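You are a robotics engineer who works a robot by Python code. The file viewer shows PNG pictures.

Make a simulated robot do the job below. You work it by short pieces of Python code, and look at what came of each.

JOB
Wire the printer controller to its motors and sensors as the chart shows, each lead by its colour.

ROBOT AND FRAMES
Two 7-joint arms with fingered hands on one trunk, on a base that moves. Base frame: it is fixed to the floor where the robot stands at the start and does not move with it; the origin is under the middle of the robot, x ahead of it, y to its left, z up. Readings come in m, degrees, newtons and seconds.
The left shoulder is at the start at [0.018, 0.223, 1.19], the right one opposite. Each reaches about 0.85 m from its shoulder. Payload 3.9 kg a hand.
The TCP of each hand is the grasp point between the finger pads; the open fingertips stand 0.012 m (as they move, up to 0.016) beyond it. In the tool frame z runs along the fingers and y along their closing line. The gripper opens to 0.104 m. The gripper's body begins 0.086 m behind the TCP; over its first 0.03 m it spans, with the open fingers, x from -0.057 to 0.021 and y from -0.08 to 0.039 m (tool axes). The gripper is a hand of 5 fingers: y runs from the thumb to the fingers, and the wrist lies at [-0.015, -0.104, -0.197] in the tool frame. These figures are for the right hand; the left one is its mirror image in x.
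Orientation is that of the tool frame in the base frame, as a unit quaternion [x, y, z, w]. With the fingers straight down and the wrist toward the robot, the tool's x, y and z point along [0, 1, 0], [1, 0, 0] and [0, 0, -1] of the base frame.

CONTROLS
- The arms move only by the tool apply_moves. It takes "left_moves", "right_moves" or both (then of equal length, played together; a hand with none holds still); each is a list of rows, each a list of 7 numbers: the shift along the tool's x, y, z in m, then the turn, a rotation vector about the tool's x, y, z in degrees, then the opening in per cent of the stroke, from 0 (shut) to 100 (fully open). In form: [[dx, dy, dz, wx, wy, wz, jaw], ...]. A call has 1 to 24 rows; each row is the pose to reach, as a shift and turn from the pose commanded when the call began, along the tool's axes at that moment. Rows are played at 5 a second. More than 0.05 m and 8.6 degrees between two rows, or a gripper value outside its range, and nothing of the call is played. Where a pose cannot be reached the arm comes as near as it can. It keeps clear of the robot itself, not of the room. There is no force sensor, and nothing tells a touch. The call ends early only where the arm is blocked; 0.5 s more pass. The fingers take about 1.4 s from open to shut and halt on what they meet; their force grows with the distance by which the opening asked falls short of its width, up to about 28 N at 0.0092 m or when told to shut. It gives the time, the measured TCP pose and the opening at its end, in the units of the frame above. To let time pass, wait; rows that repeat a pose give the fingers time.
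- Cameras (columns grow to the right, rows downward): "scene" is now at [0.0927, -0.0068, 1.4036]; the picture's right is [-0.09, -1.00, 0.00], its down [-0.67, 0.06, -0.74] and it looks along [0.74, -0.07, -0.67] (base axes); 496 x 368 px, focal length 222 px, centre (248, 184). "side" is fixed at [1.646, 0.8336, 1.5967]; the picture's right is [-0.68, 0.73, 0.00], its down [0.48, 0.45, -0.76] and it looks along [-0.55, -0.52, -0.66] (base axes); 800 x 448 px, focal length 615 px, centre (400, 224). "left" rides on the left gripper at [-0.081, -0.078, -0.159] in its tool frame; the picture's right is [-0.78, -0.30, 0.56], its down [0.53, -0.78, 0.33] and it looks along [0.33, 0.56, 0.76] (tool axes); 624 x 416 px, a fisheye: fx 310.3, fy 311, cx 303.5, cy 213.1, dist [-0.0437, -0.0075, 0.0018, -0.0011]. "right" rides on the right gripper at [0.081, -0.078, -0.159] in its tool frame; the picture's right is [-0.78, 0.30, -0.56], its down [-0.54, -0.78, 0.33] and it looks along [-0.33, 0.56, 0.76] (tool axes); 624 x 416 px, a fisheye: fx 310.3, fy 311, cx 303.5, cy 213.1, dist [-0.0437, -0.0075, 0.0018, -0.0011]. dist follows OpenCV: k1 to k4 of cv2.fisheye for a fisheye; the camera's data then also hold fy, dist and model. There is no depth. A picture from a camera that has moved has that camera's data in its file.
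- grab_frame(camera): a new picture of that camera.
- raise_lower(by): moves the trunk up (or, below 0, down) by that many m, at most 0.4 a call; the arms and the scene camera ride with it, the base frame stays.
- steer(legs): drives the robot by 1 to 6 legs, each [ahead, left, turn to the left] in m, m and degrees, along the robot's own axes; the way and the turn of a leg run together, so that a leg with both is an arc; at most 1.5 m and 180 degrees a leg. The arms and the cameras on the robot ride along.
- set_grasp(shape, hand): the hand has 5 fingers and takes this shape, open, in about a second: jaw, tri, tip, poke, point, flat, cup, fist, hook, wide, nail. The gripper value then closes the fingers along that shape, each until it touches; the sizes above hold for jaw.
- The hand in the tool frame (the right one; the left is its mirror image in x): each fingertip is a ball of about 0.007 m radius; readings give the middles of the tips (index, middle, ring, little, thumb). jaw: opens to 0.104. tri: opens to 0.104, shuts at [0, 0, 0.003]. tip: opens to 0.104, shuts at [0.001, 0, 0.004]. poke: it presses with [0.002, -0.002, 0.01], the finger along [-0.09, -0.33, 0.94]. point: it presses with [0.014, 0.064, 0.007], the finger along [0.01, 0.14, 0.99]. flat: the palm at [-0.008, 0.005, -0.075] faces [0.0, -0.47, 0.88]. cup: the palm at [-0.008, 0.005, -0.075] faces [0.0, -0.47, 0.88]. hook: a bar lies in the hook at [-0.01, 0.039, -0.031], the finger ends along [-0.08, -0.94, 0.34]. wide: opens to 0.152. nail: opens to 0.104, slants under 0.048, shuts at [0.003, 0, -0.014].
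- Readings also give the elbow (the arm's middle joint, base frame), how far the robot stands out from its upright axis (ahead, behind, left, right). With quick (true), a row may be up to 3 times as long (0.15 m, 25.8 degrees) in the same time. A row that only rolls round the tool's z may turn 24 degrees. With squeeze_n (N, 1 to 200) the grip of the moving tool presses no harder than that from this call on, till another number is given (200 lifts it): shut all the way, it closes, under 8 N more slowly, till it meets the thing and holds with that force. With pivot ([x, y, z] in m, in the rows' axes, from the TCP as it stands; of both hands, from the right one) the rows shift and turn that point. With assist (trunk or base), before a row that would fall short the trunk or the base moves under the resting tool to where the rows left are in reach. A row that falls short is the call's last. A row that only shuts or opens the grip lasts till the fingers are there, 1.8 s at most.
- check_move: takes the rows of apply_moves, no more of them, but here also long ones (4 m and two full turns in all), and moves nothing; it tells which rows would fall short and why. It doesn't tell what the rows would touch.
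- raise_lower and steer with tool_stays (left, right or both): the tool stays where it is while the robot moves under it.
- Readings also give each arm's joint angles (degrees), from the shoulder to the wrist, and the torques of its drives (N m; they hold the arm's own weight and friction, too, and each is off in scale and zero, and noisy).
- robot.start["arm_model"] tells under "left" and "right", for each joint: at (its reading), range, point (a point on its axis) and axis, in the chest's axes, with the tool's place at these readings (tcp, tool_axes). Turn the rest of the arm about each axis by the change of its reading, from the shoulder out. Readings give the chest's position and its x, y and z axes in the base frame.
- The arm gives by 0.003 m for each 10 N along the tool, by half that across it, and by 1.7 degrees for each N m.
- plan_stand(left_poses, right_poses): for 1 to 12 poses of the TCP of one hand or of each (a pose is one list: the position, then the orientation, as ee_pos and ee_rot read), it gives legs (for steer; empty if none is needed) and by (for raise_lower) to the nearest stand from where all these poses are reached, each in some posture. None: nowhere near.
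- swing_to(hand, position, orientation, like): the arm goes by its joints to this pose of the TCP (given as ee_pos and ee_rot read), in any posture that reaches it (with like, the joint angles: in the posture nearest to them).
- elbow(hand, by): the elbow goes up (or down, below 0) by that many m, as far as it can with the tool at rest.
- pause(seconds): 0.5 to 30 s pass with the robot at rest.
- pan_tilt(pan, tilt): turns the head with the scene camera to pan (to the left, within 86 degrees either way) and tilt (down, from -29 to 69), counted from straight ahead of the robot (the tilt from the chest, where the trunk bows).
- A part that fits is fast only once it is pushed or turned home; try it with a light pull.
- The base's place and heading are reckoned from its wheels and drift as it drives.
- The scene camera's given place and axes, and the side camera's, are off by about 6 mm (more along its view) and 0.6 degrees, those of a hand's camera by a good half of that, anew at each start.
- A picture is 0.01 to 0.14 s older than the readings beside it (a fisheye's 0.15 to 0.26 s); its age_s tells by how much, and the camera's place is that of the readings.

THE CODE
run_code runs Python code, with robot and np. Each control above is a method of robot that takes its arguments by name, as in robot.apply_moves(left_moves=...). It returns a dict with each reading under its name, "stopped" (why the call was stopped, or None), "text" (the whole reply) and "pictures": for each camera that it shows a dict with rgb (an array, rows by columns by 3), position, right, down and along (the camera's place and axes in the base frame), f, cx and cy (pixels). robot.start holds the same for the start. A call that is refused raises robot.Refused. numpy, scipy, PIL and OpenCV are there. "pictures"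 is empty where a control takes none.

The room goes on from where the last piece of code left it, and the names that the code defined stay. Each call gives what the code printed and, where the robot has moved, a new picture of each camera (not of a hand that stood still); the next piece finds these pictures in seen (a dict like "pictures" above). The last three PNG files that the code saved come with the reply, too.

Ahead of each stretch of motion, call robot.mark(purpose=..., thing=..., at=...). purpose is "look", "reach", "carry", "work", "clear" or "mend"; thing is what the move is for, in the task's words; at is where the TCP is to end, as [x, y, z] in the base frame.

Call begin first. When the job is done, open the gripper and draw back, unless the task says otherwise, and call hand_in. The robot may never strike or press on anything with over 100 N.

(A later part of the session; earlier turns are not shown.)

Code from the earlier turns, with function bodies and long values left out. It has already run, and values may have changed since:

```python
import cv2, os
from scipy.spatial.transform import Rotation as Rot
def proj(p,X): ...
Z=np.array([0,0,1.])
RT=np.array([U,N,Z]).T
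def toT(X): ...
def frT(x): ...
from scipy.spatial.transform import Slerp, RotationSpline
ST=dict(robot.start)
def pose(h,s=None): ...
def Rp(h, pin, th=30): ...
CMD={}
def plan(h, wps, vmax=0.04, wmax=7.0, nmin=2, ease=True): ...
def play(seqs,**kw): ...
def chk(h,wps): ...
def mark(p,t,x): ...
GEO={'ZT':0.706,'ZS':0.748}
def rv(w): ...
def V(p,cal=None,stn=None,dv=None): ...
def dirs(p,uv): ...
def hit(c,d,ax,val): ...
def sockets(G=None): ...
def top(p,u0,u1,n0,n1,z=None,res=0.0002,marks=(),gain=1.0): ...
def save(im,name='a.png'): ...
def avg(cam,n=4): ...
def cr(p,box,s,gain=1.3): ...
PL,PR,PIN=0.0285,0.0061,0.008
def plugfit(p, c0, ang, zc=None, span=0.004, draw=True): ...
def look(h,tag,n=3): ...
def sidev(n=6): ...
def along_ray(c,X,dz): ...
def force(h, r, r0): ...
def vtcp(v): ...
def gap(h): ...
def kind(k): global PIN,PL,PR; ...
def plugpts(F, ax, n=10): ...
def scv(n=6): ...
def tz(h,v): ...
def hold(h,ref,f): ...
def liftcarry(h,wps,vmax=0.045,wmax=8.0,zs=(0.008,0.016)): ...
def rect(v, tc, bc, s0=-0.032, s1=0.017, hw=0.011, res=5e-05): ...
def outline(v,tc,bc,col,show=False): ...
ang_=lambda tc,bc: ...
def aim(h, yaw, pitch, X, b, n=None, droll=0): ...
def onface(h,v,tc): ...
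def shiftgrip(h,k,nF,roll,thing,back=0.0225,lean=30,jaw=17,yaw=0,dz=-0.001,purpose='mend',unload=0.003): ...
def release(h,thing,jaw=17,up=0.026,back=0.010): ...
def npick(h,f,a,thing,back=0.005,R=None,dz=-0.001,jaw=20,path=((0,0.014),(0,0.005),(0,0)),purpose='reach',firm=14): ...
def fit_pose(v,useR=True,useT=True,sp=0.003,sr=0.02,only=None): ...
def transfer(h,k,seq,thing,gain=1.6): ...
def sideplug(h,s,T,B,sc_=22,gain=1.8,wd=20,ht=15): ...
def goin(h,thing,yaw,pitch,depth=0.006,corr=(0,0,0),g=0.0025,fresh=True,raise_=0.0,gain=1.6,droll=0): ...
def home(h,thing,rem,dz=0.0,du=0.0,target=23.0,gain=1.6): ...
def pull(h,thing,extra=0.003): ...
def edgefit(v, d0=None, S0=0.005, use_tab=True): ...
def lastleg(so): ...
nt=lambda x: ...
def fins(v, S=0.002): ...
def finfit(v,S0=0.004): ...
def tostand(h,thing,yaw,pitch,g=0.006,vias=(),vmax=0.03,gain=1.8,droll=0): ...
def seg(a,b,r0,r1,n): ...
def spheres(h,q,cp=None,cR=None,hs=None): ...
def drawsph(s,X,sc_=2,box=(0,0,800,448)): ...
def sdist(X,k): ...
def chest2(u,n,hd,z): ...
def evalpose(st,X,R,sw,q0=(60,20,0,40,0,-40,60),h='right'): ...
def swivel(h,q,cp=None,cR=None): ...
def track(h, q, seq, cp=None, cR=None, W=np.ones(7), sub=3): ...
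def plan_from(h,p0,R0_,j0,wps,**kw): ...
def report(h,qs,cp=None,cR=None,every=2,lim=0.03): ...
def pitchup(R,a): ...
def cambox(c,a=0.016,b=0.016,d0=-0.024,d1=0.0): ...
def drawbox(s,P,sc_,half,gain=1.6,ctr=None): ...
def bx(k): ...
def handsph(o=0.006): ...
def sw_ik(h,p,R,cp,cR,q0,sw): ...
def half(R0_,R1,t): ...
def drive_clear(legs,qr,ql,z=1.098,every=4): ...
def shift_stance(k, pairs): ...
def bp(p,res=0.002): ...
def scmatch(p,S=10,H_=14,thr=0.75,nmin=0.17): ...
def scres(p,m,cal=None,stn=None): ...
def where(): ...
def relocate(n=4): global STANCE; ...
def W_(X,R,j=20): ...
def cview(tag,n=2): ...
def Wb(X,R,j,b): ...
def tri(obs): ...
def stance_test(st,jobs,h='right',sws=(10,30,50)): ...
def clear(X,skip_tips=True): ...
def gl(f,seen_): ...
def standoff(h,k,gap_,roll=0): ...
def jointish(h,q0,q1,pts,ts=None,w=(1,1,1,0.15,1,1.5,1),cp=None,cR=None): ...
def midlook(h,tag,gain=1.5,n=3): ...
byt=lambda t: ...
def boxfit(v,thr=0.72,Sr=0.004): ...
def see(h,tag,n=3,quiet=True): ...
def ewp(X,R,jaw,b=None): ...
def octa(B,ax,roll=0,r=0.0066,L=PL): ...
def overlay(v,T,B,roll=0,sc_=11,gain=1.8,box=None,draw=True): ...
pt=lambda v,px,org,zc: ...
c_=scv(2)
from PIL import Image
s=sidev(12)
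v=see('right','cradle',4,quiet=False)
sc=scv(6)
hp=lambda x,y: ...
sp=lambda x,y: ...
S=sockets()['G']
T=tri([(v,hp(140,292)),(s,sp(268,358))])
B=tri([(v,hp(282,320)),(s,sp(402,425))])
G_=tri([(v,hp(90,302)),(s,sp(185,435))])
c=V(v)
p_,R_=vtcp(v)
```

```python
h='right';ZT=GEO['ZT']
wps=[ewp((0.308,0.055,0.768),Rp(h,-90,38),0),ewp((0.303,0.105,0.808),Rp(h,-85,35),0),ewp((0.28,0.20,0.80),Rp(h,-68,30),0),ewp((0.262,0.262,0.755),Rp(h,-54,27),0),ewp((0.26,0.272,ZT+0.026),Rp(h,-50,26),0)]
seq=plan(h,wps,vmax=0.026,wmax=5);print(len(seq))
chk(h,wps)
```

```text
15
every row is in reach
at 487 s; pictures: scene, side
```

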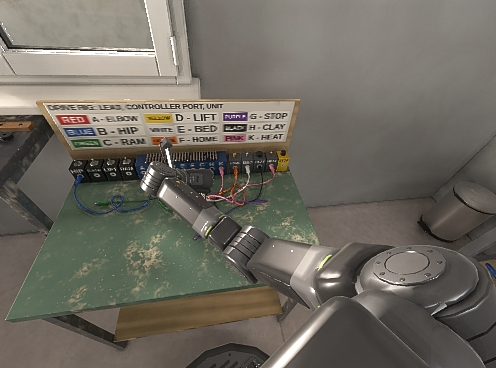

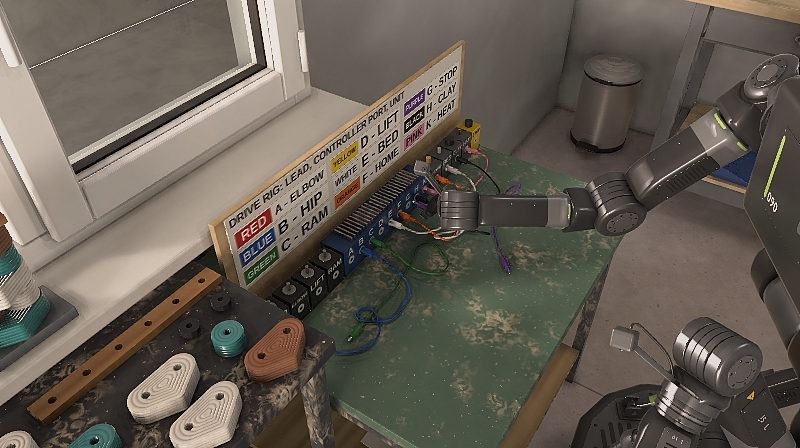

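```python
qs=track(h,ST['right_joint angles'],seq);report(h,qs,every=4)
mark('mend','purple plug',seq[-1][0]);r=play({h:seq})
v=see(h,'laid',2);print(gap(h),ST['right_fingertips'],ST['right_gripper_width'])
save(cr(v,(150,130,450,355),3.2,1.3),'a.png')
s=sidev(4);save(cr(s,(440,200,580,300),7,1.5),'b.png')
```

```text
0 [0.31 0.05 0.75] [45, 0, -18, 64, -41, -101, 138] sw 12 el [0.2  0.4  0.85] {}
  4 [0.3  0.1  0.81] [40, 2, -20, 88, -41, -115, 122] sw 13 el [0.18 0.41 0.83] {}
  8 [0.28 0.19 0.81] [24, 4, -21, 115, -41, -115, 104] sw 11 el [0.13 0.48 0.79] {}
  12 [0.26 0.27 0.75] [6, 11, -24, 128, -35, -107, 100] sw 12 el [0.05 0.55 0.77] {}
  14 [0.26 0.27 0.73] [2, 13, -24, 127, -33, -102, 102] sw 13 el [0.04 0.56 0.77] {}
 right T [0.2572 0.2726 0.7282] err mm [ 0.5  0.6 -0.1] deg 0.16 w 0.0002 t 490.6
 seen TCP [0.2562 0.2729 0.7281] -cmd mm [-0.4  0.9 -0.2] rot [-0.1 -0.1  0.1] rings 3 table 87
0.0096 [[0.0022, 0.0031, 0.0031], [-0.0076, -0.0015, -0.0592], [-0.0247, -0.0046, -0.0653], [-0.0366, -0.0049, -0.0696], [-0.0005, -0.0061, 0.0031]] 0.0002
at 491 s; pictures: scene, right, side, a.png, b.png
```

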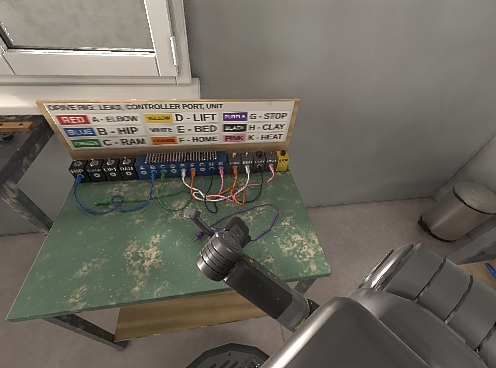

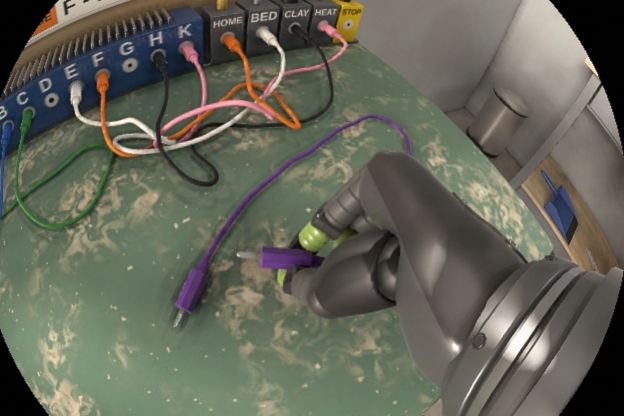

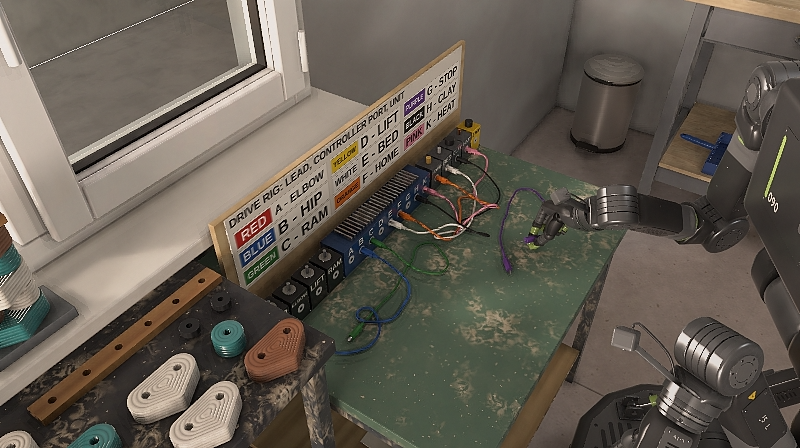

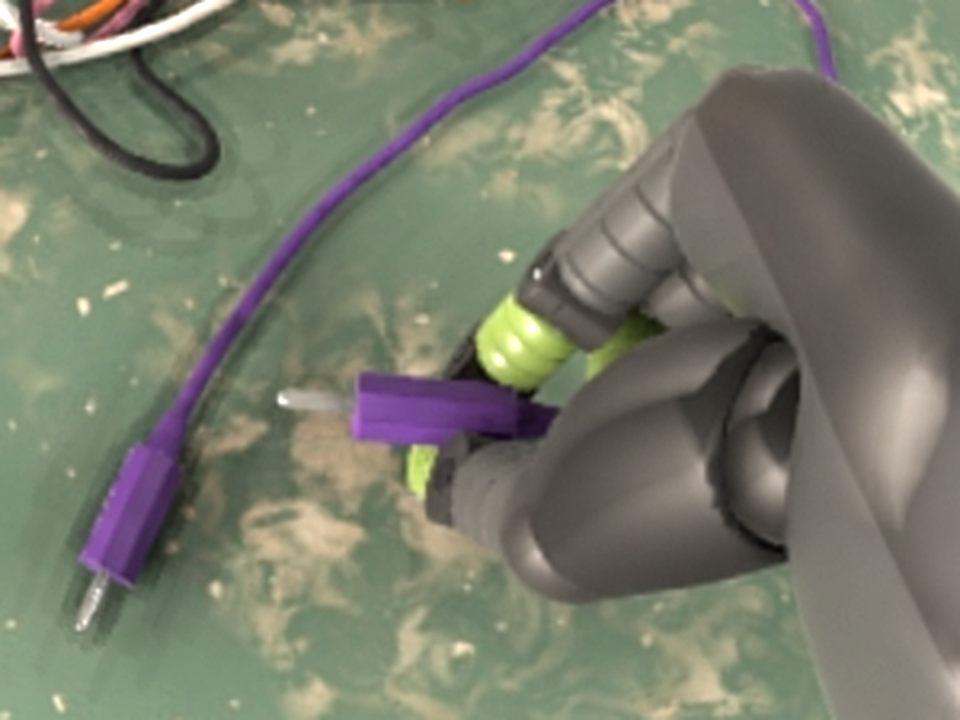

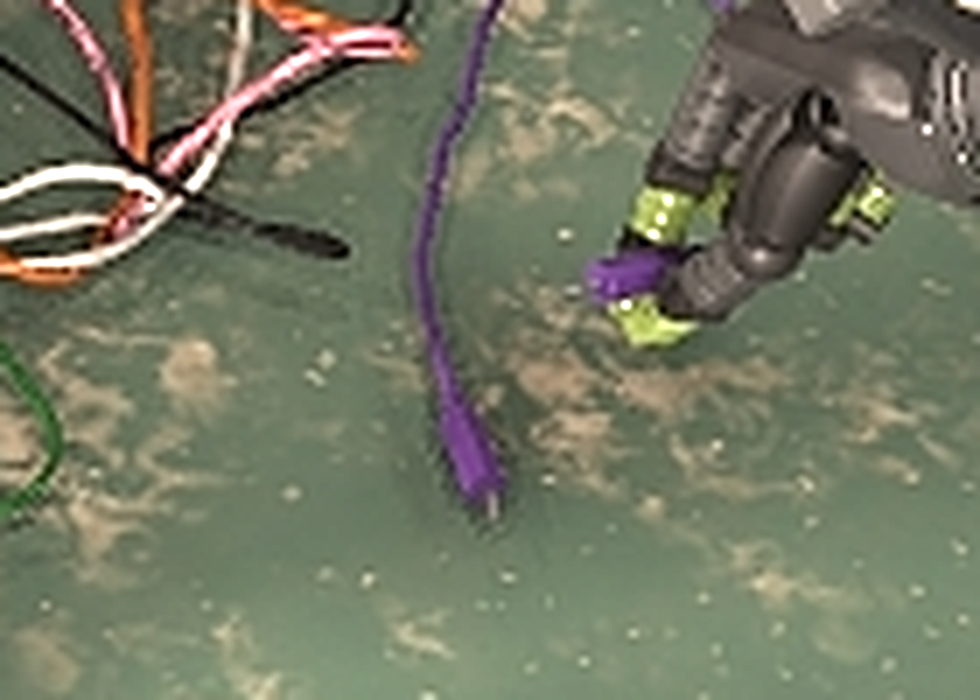

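```python
R=CMD[h][1];r0=dict(ST)
seq=[ewp((0.26,0.272,ZT+z),R,j) for z,j in((0.019,0),(0.013,4),(0.0125,22))]
mark('mend','purple plug',seq[-1][0]);r=play({h:seq});print(force(h,r,r0),gap(h))
v=see(h,'laid2',3);tz(h,v)
save(cr(v,(200,190,380,325),5.5,1.3),'a.png')
s=sidev(6);save(cr(s,(505,220,565,262),16,1.5),'b.png')
```

```text
right T [0.2558 0.2733 0.7159] err mm [-0.9  1.3  1.1] deg 0.16 w 0.0234 t 492.5
[-0.2  2.   1.7] 0.0381
 seen TCP [0.2559 0.2725 0.7147] -cmd mm [-0.8  0.5 -0.1] rot [-0.1 -0.1  0.1] rings 3 table 108
 tips z [12.8 12.1] gap 0.0381 [-0.0004, 0.019, 0.0032] [-0.0006, -0.0191, 0.0039]
at 493 s; pictures: scene, right, side, a.png, b.png
```

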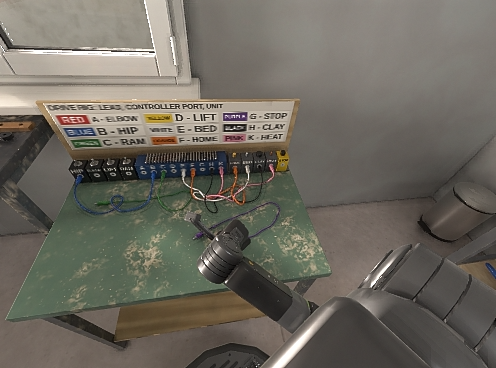

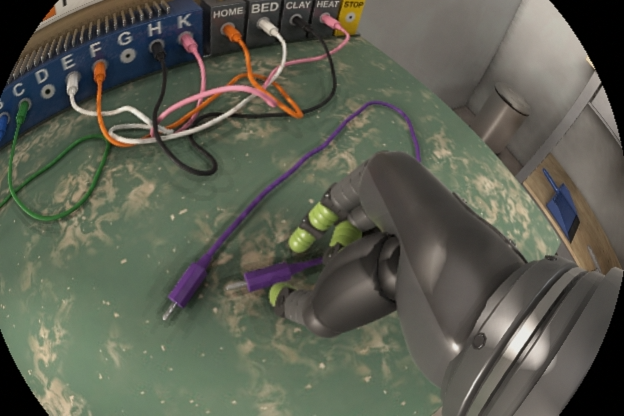

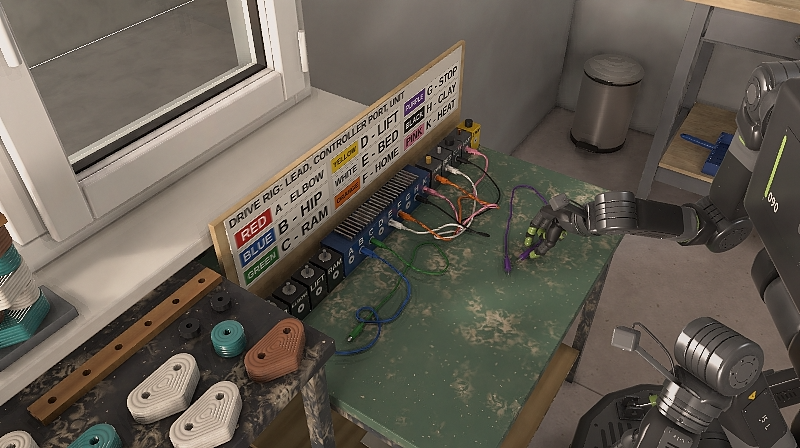

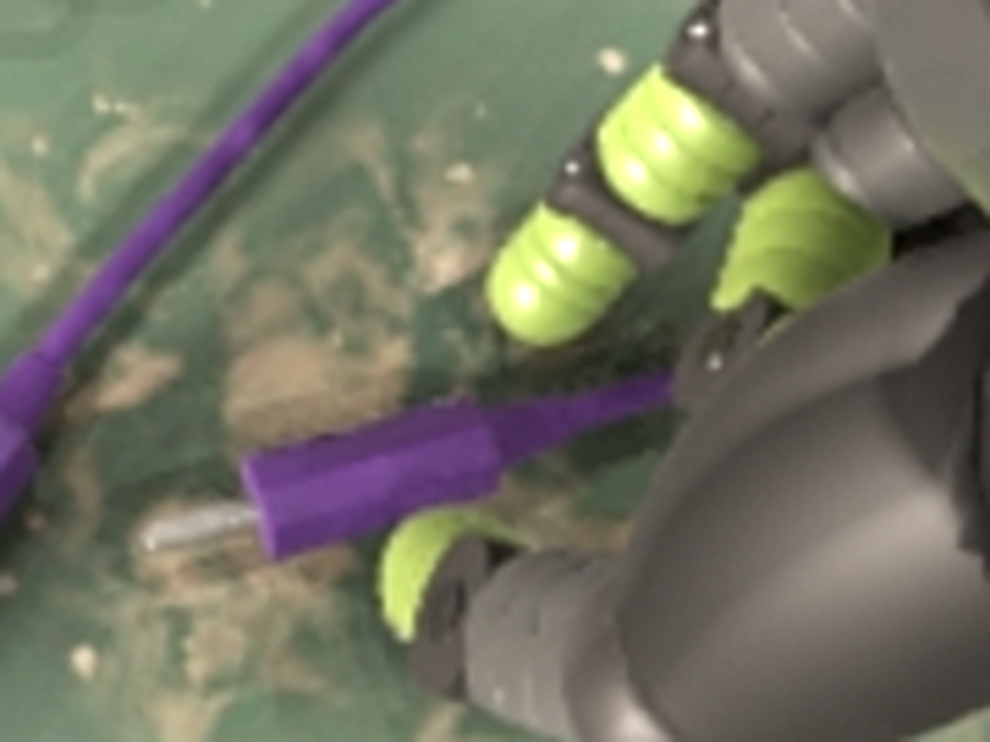

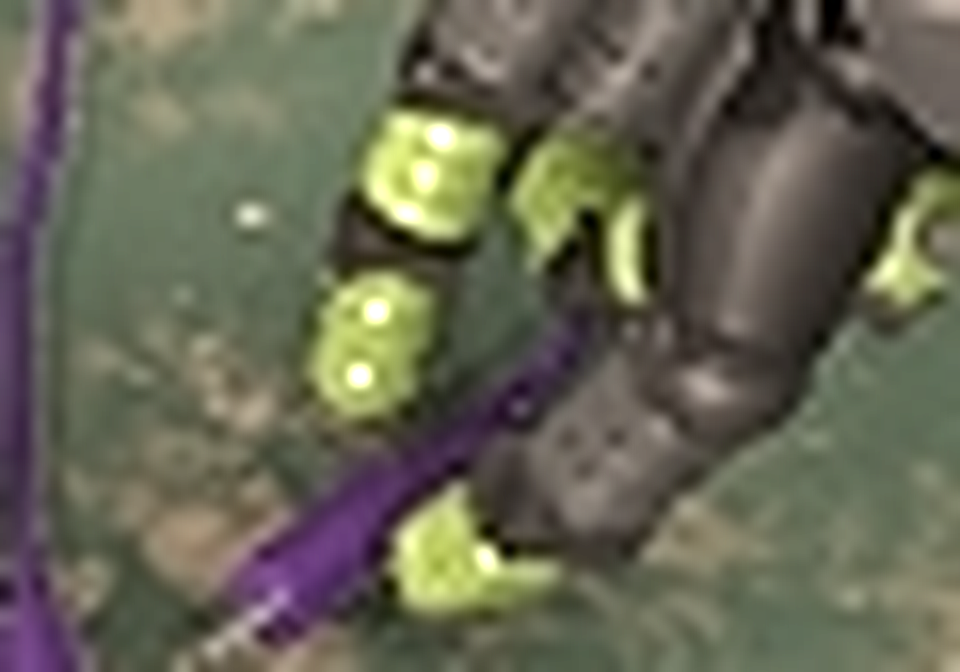

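```python
kind('jack');c=V(v)
hp=lambda x,y:(200+x/5.5-.5,190+y/5.5-.5)
P=hit(c,dirs(v,np.array([hp(140,543),hp(258,510),hp(490,445)],float)),2,ZT+0.006);print(P)
d=P[0]-P[2];ang=np.degrees(np.arctan2(d[1],d[0]));print(ang,np.linalg.norm(d))
f=plugfit(v,(P[1]+P[2])[:2]/2,ang);save(f[2],'a.png')
p_,R_=vtcp(v);print([(p_+R_@np.array(ST['right_fingertips'][i])).round(4) for i in(0,4)])
for l in(12,16,20,26):
    w=ewp(sockets()['G']+[0,0.019,0],Rp(h,-90,l),0);q=track(h,ST['right_joint angles'],plan(h,[w]))[-1];print(l,q.round(0),{k:x for k,x in clear(spheres(h,q)).items() if x[0]<0.06})
```

```text
[[0.3009 0.2635 0.7048]
 [0.2869 0.2661 0.7048]
 [0.259  0.2717 0.7048]]
-11.089817245514189 0.042672973675919414
 plug [0.2733 0.2684 0.7048] pin -9.8 score 0.6
[array([0.242 , 0.2594, 0.7116]), array([0.2712, 0.2839, 0.7109])]
12 [ 70.  -2.  -4.  23. -35. -98. 124.] {'board': (0.015, 'cam'), 'sill': (0.04, 'cam'), 'boxes': (0.012, 'idx')}
16 [ 65.  -3.  -5.  33. -37. -99. 125.] {'board': (0.028, 'cam'), 'sill': (0.053, 'cam'), 'boxes': (0.013, 'idx')}
20 [ 61.  -3.  -6.  40. -38. -99. 126.] {'board': (0.042, 'cam'), 'boxes': (0.014, 'idx')}
26 [ 56.  -3.  -7.  47. -41. -98. 128.] {'boxes': (0.016, 'idx')}
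at 493 s; pictures: a.png
```

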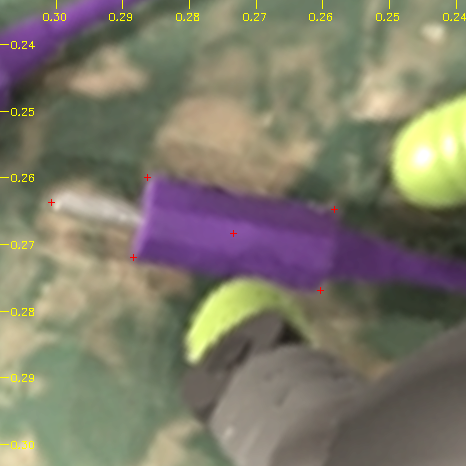

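```python
C=f[0];ang=-10.5;d=np.array([np.cos(np.radians(ang)),np.sin(np.radians(ang)),0]);G=C-d*0.003
b=np.array([-0.0003,0.0007,-0.0002]);R=Rp(h,ang,26)
wps=[ewp([*(G[:2]+[-0.002,0]),ZT+0.013],Rp(h,ang-4,26),21,b),ewp([*G[:2],ZT+0.0066],R,19,b)]
seq=plan(h,wps,vmax=0.006,wmax=8);print(len(seq));r0=dict(ST)
mark('mend','purple plug',seq[-1][0]);r=play({h:seq});print(force(h,r,r0),gap(h))
a=see(h,'tipdown',3);tz(h,a);p_,R_=pose(h);print('by readings',[round((toT(p_+R_@np.array(ST['right_fingertips'][i]))[2]-ZT)*1000,1) for i in(0,4)])
f2=plugfit(a,C[:2],ang)
s=sidev(6);save(np.hstack([cr(a,(220,200,360,325),5.4,1.3)[:672],cr(s,(505,225,555,267),16,1.5)]),'a.png')
```

```text
8
 right T [0.266  0.2669 0.7107] err mm [-1.9 -0.6  1.9] deg 0.53 w 0.0182 t 494.7
[-2.1  1.3 -2.3] 0.0308
 seen TCP [0.2673 0.267  0.7116] -cmd mm [-0.6 -0.5  2.8] rot [-0.2 -0.   0.5] rings 7 table 132
 tips z [ 9.7 11.5] gap 0.0308 [0.0015, 0.0159, 0.0042] [0.0013, -0.0148, 0.002]
by readings [np.float64(8.9), np.float64(10.6)]
 plug [0.2729 0.2671 0.7048] pin -9.6 score 0.51
at 495 s; pictures: scene, right, side, a.png
```

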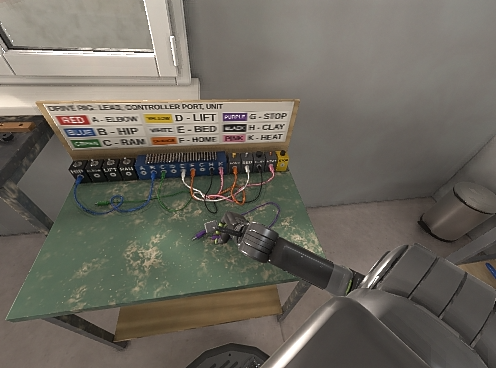

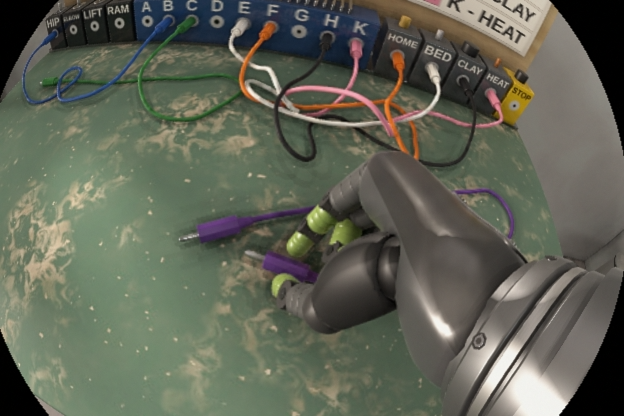

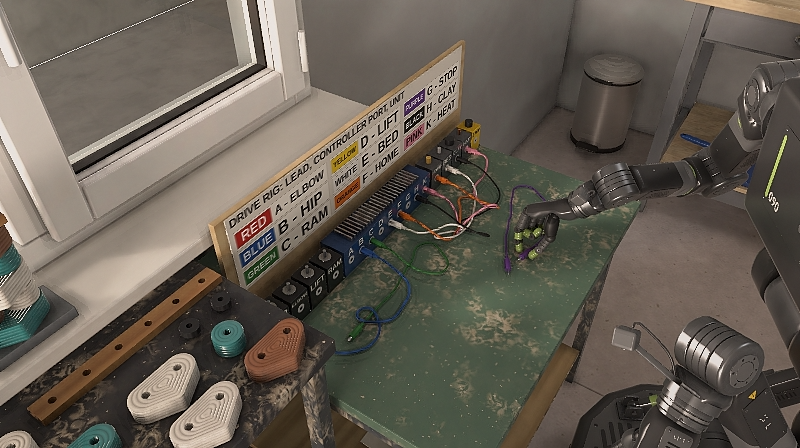

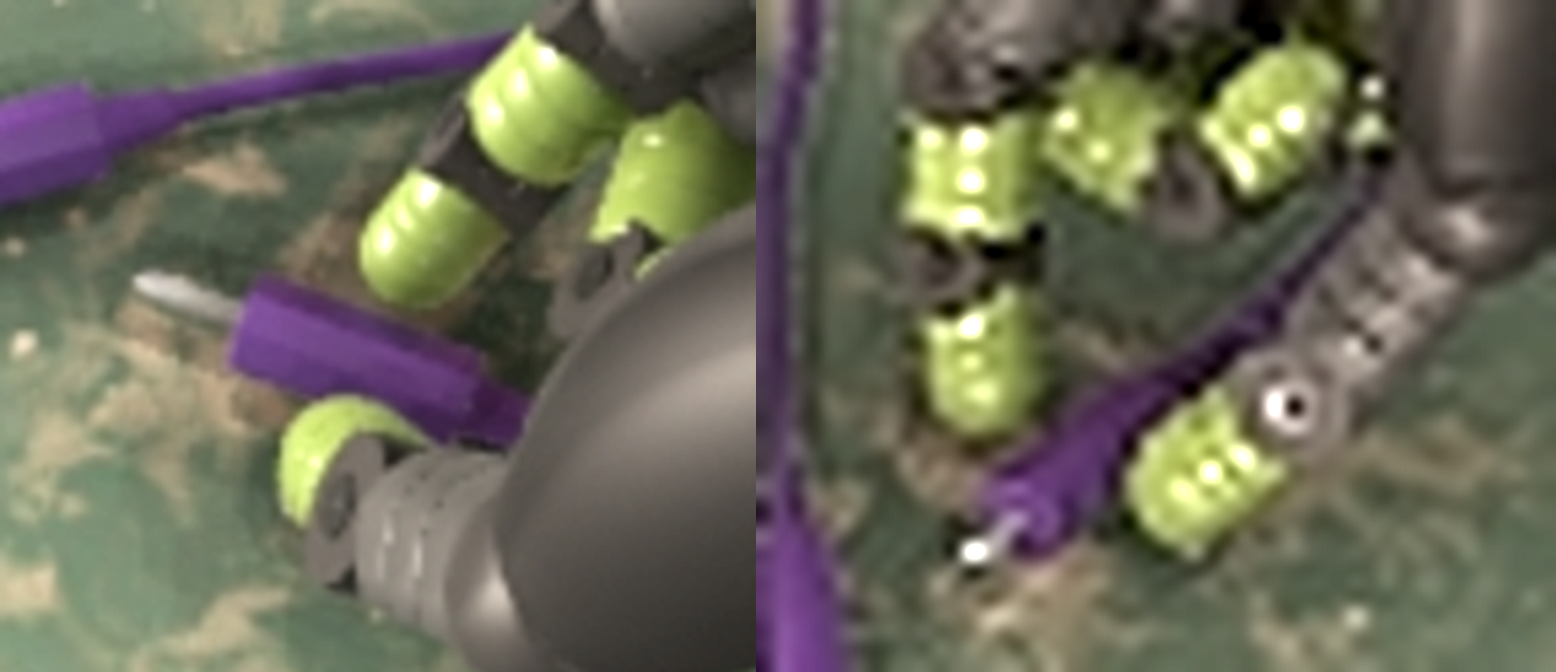

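```python
p0,R0=CMD[h];dB=RT@d;th_=p0+R0@np.array([0.001,-0.015,0.004])
for sg in(1,-1):
    Q=rv(dB*np.radians(3.5*sg))
    if (Q@R0[:,1])[2]<R0[2,1]: break
w=(th_+Q@(p0-th_)+[0,0,0.0002],Q@R0)
mark('mend','purple plug',w[0]);r=play({h:[(*w,19),(*w,0)]},squeeze_n=5);print(force(h,r,r0),gap(h))
ref=see(h,'ref',3);tz(h,ref);f3=plugfit(ref,f2[0][:2],ang)
s=sidev(6);save(np.hstack([cr(ref,(220,200,360,325),5.4,1.3)[:672],cr(s,(505,225,555,267),16,1.5)]),'a.png');save(f3[2],'b.png')
```

```text
right T [0.2683 0.2667 0.7146] err mm [ 0.5 -0.7  6.6] deg 1.12 w 0.0049 t 495.7
[-2.6  4.6 -4.7] 0.0249
 seen TCP [0.2668 0.2644 0.7129] -cmd mm [-1.  -3.   4.8] rot [-0.9 -0.2  0.6] rings 7 table 178
 tips z [ 9.4 12.6] gap 0.0249 [0.0011, 0.0126, 0.0051] [0.0007, -0.0122, 0.0026]
 plug [0.2727 0.264  0.7048] pin -10.1 score 0.46
at 496 s; pictures: scene, right, side, a.png, b.png
```

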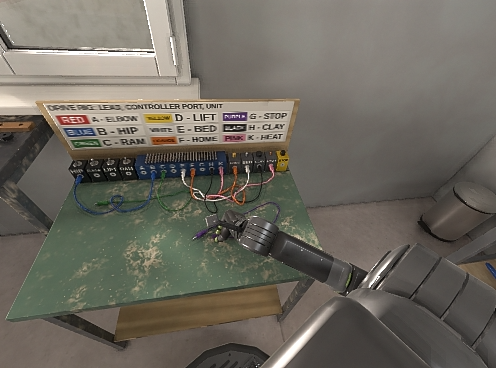

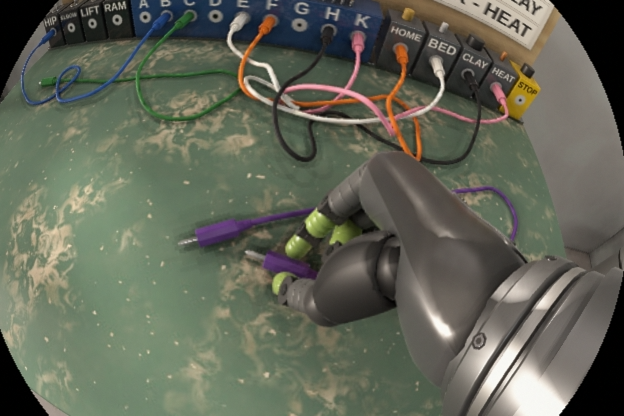

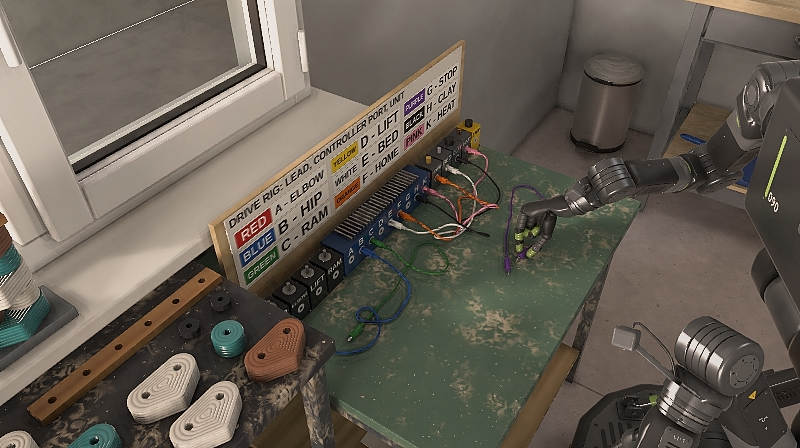

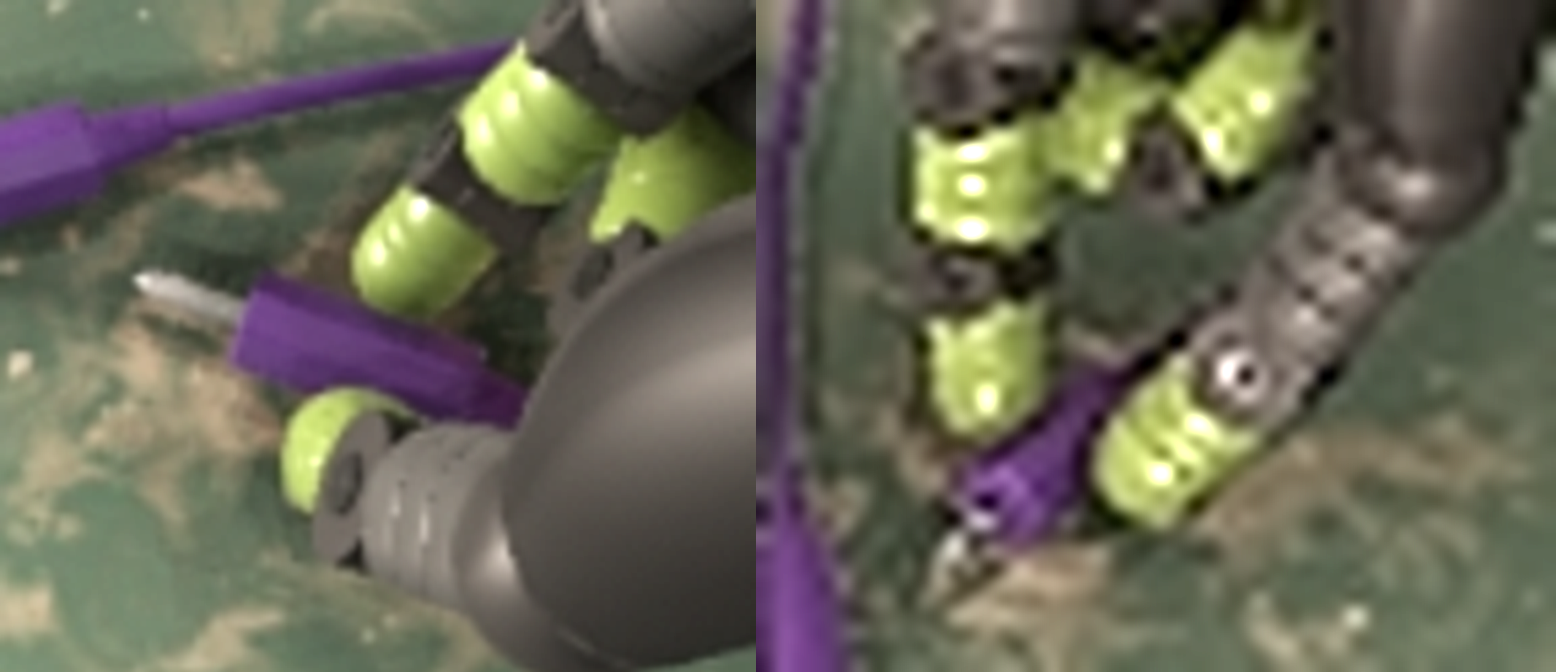

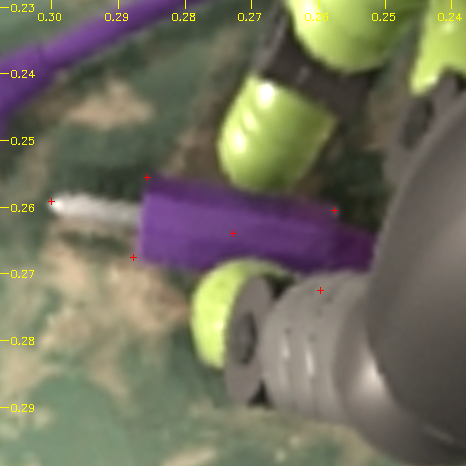

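```python
def ovl(v,s,hb=(240,225,330,315),sb=(510,235,542,267),f=None,rr=(0.007,0.0085)):
    p_,R_=vtcp(v);T_=[p_+R_@np.array(v['st']['right_fingertips'][i]) for i in(0,4)];out=[]
    for p,bx,sc_ in((v,hb,8),(s,sb,22.5)):
        im=cr(p,bx,sc_,1.4).copy();c=V(p);P=lambda X:tuple(((proj(c,X)+.5-bx[:2])*sc_).round().astype(int).tolist())
        for X,r_ in zip(T_,rr):
            d=X-c['position'];d/=np.linalg.norm(d);e1=np.cross(d,Z);e1/=np.linalg.norm(e1);e2=np.cross(d,e1)
            cv2.circle(im,P(X),3,(255,0,0),-1)
            for t in np.linspace(0,2*np.pi,40): cv2.circle(im,P(X+r_*(e1*np.cos(t)+e2*np.sin(t))),1,(255,0,0),-1)
        if f is not None:
            dd=np.array([np.cos(np.radians(f[1])),np.sin(np.radians(f[1])),0])
            for X in plugpts(f[0]+dd*PL/2,dd,16): cv2.circle(im,P(X),1,(0,255,255),-1)
        out.append(im[:720,:720])
    return np.hstack(out)
s=sidev(12);save(ovl(ref,s,f=f3),'a.png')
```

```text
at 496 s; pictures: a.png
```

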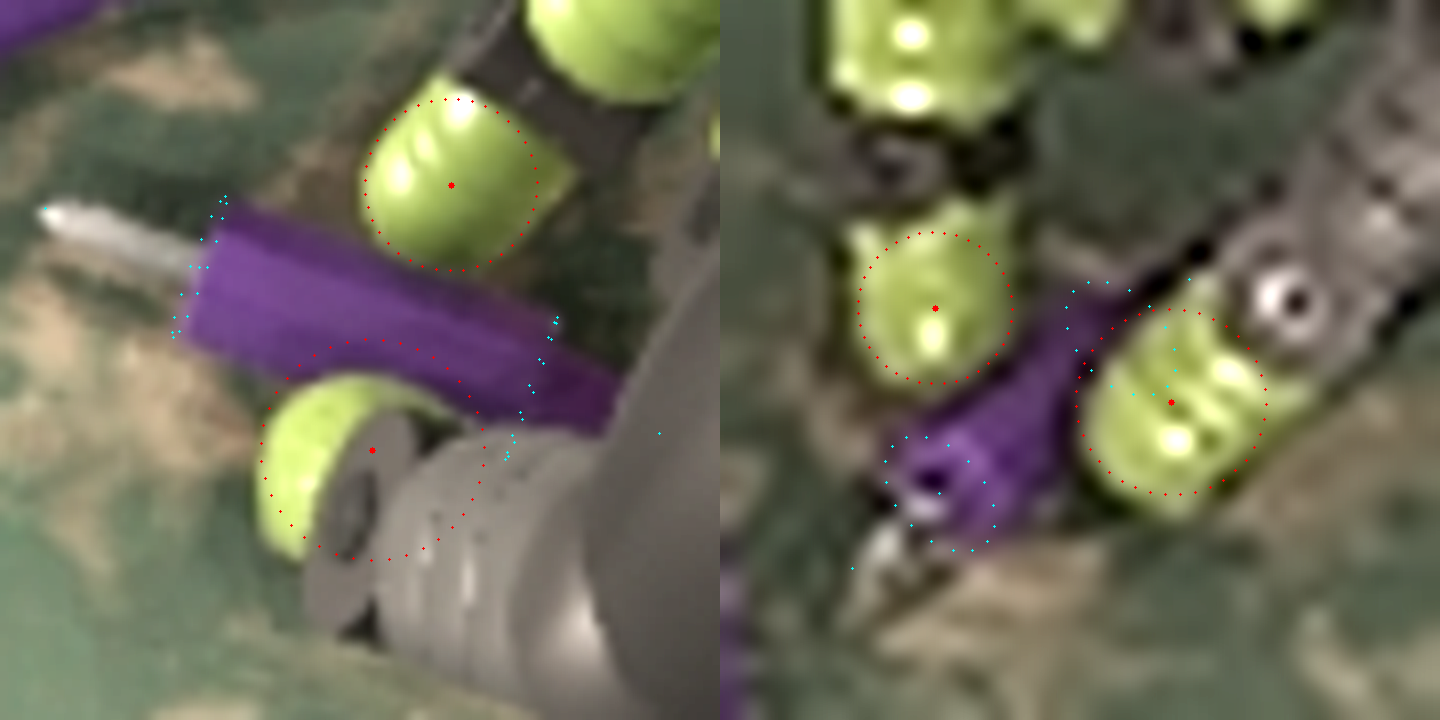

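```python
def Rtip(ang,lean,roll):
    dd=RT@np.array([np.cos(np.radians(ang)),np.sin(np.radians(ang)),0]);R0=Rp(h,ang,lean);Q=rv(dd*np.radians(roll))
    return (Q if (Q@R0[:,1])[2]<R0[2,1] else Q.T)@R0      # index side lower
p_,R_=vtcp(ref);C=f3[0];ang=f3[1];d=np.array([np.cos(np.radians(ang)),np.sin(np.radians(ang)),0])
print('plug in tool',((C-p_)@R_*1000).round(1))
TM=np.array([0.001,0.0,0.0038]);R=Rtip(ang,26,6.5);G=C-d*0.005;G[2]=ZT+0.0084;b=np.array([-0.0004,0.0005,0.0])
p=frT(G-b)-R@TM;print(((p-CMD[h][0])@RT*1000).round(1))
mark('mend','purple plug',p)
r=play({h:[(CMD[h][0]+Z*0.004,CMD[h][1],21),(p+Z*0.002,R,21),(p,R,21)]});print(force(h,r,r0),gap(h))
a=see(h,'tipdown',3);tz(h,a);f2=plugfit(a,C[:2],ang);p_,R_=vtcp(a);print('plug in tool',((f2[0]-p_)@R_*1000).round(1))
s=sidev(8);save(ovl(a,s,f=f2),'a.png')
```

```text
plug in tool [ 1.7 -0.3  9.8]
[-2.2 -2.9  2.1]
 right T [0.2658 0.2658 0.7135] err mm [0.2 1.4 3.3] deg 0.45 w 0.0229 t 496.9
[-5.8 -0.7  0.5] 0.0377
 seen TCP [0.2655 0.2642 0.7125] -cmd mm [-0.1 -0.3  2.4] rot [-0.2 -0.3  0.5] rings 2 table 253
 tips z [ 9.3 13.7] gap 0.0377 [-0.0002, 0.0176, 0.0027] [0.0004, -0.0201, 0.0027]
 plug [0.2721 0.2671 0.7048] pin -8.5 score 0.65
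plug in tool [ 1.8 -3.1  9.9]
at 497 s; pictures: scene, right, side, a.png
```

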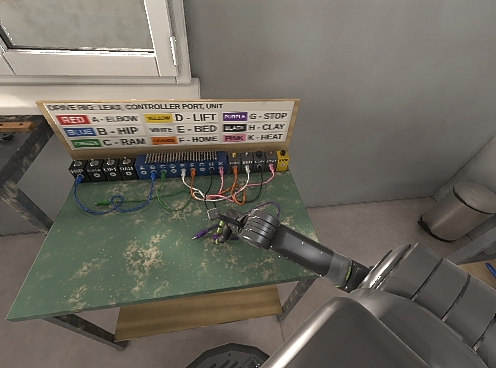

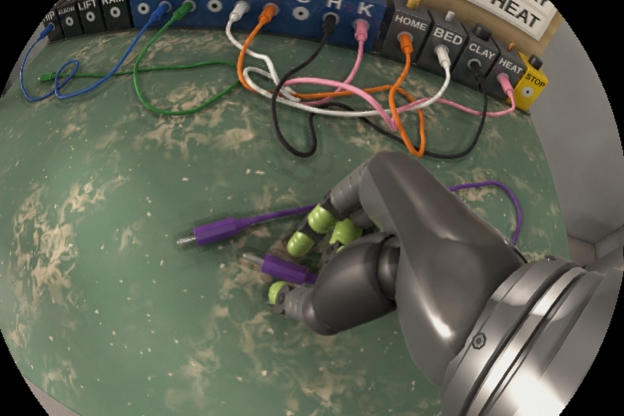

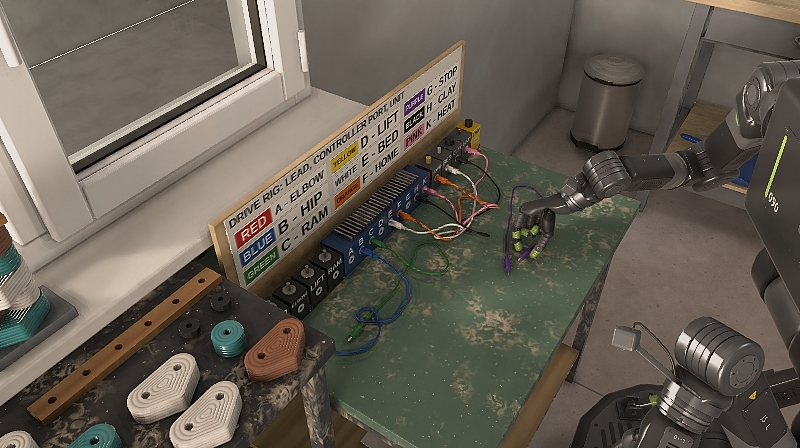

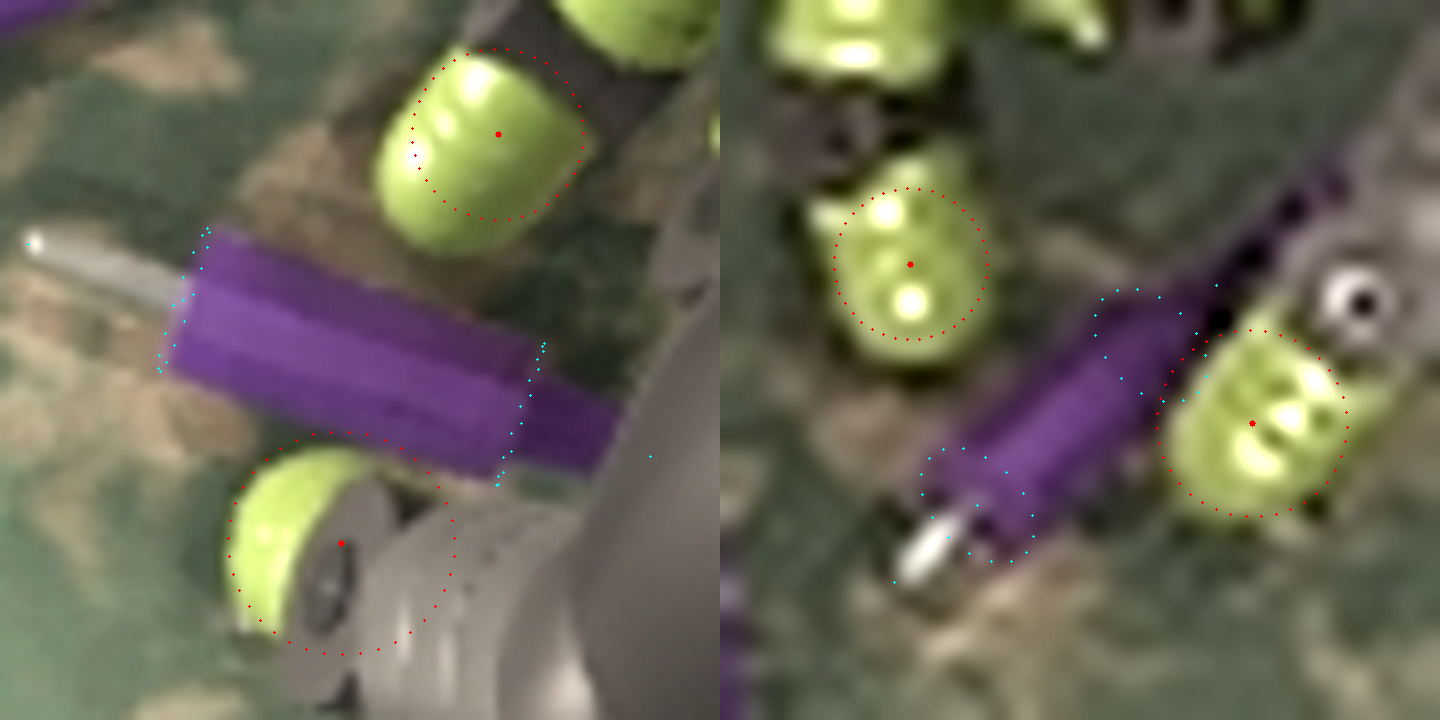

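```python
C=f2[0];ang=-9.0;d=np.array([np.cos(np.radians(ang)),np.sin(np.radians(ang)),0])
R=Rtip(ang,26,4.0);G=C-d*0.005;G[2]=ZT+0.0088;b=np.array([-0.0002,0.0,0.0]);p=frT(G-b)-R@np.array([0.001,-0.0001,0.0038]);print(((p-CMD[h][0])@RT*1000).round(1))
mark('mend','purple plug',p);r=play({h:[(p,R,17),(p,R,0)]},squeeze_n=5);print(force(h,r,r0),gap(h))
ref=see(h,'ref',3);tz(h,ref);f3=plugfit(ref,C[:2],ang);p_,R_=vtcp(ref);print('plug in tool',((f3[0]-p_)@R_*1000).round(1))
s=sidev(8);save(ovl(ref,s,f=f3),'a.png');save(f3[2],'b.png')
```

```text
[-0.8  3.5  0.4]
 right T [0.2639 0.2667 0.713 ] err mm [-0.9 -1.3  2.4] deg 0.3 w 0.0053 t 498.5
[-3.7  2.  -0.4] 0.0225
 seen TCP [0.2637 0.2668 0.7128] -cmd mm [-1.1 -1.2  2.3] rot [-0.  -0.1  0.3] rings 4 table 318
 tips z [ 9.1 12. ] gap 0.0225 [0.0005, 0.013, 0.0048] [0.0004, -0.0094, 0.0032]
 plug [0.272  0.2652 0.7048] pin -9.5 score 0.46
plug in tool [ 4.1  0.8 10.9]
at 499 s; pictures: scene, right, side, a.png, b.png
```

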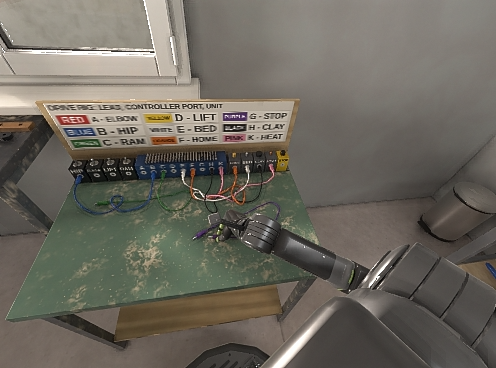

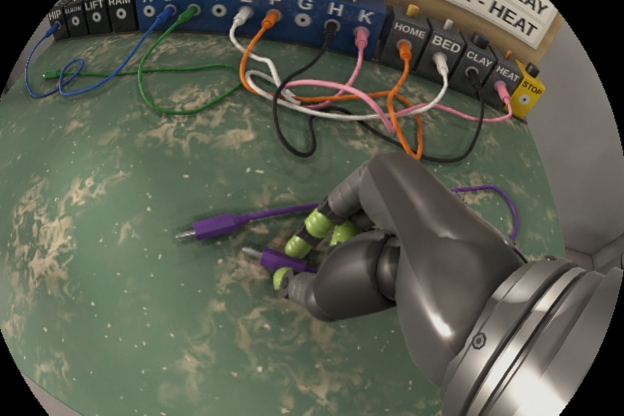

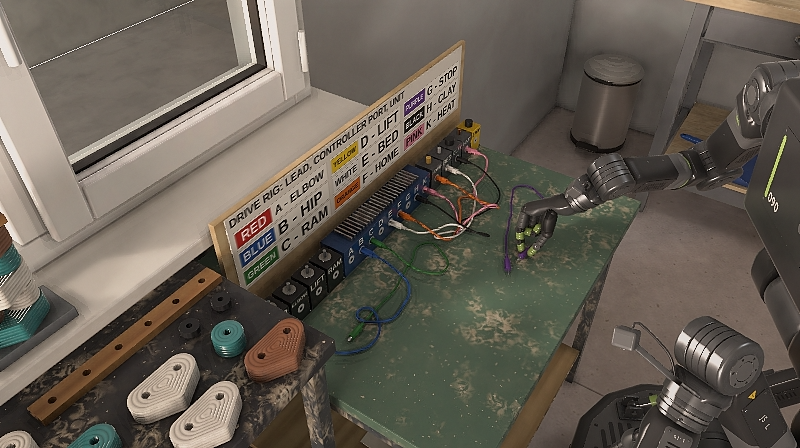

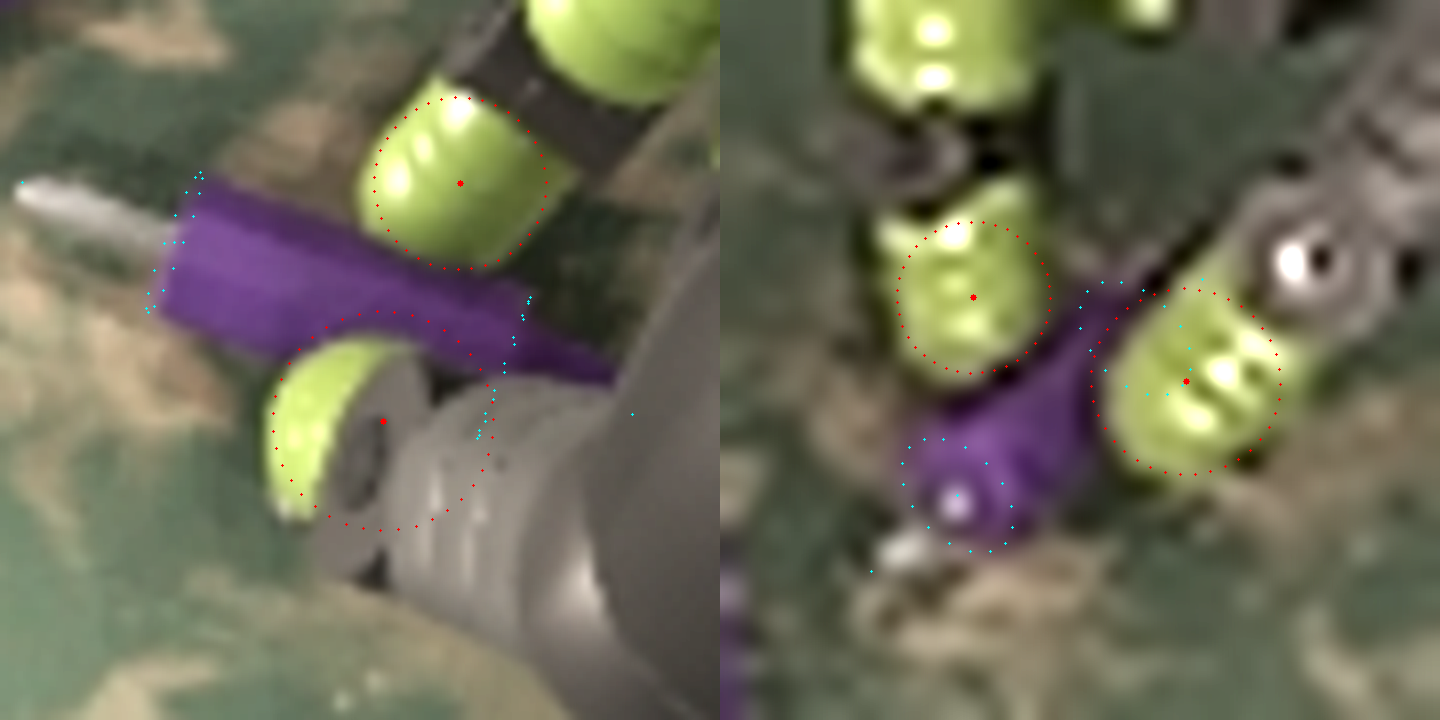

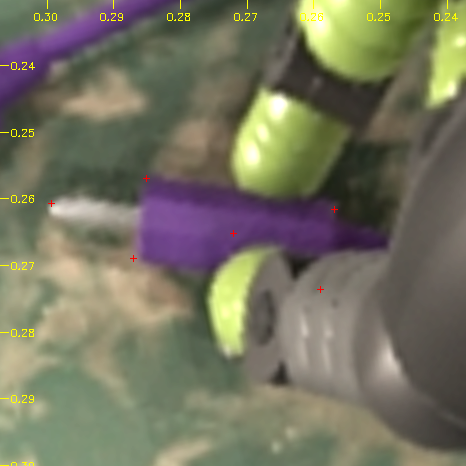

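```python
f3=(f3[0]+np.array([0.0002,0.0004,0]),-9.0,None)
H=hold(h,ref,f3);H['k']='G';so=standoff(h,'G',0.010,4)
Rm=Slerp([0,1],Rot.from_matrix([CMD[h][1],so[1]]))
w1=(frT([0.275,0.235,0.79]),Rm(0.35).as_matrix(),0)
seq=liftcarry(h,[w1],vmax=0.03,wmax=8)
rest=[(frT([0.298,0.15,0.815]),Rm(0.78).as_matrix(),0),(so[0]+RT@np.array([0,0.028,0.03]),so[1],0),so]
print(toT(so[0]),len(seq))
mark('carry','purple plug',so[0]);r=play({h:seq});v=look(h,'mid',1);print(gap(h),ST['right_fingertips'][0],ST['right_fingertips'][4])
save(np.hstack([np.clip(rect(x,H['tipc'],H['basec'],s0=-0.04,s1=0.019,hw=0.016,res=0.00007)*g_,0,255).astype(np.uint8) for x,g_ in((H['ref'],1.3),(v,1.3))]),'a.png')
```

```text
in tool [0.0042 0.0004 0.011 ] [0.8978 0.0059 0.4403]
 grip 20.7 mm behind the front
[0.3071 0.045  0.7471] 8
 right T [0.2757 0.2357 0.791 ] err mm [0.7 0.7 1. ] deg 0.36 w 0.0071 t 500.7
0.0225 [0.0009, 0.013, 0.005] [0.0004, -0.0094, 0.0032]
at 501 s; pictures: scene, right, side, a.png
```

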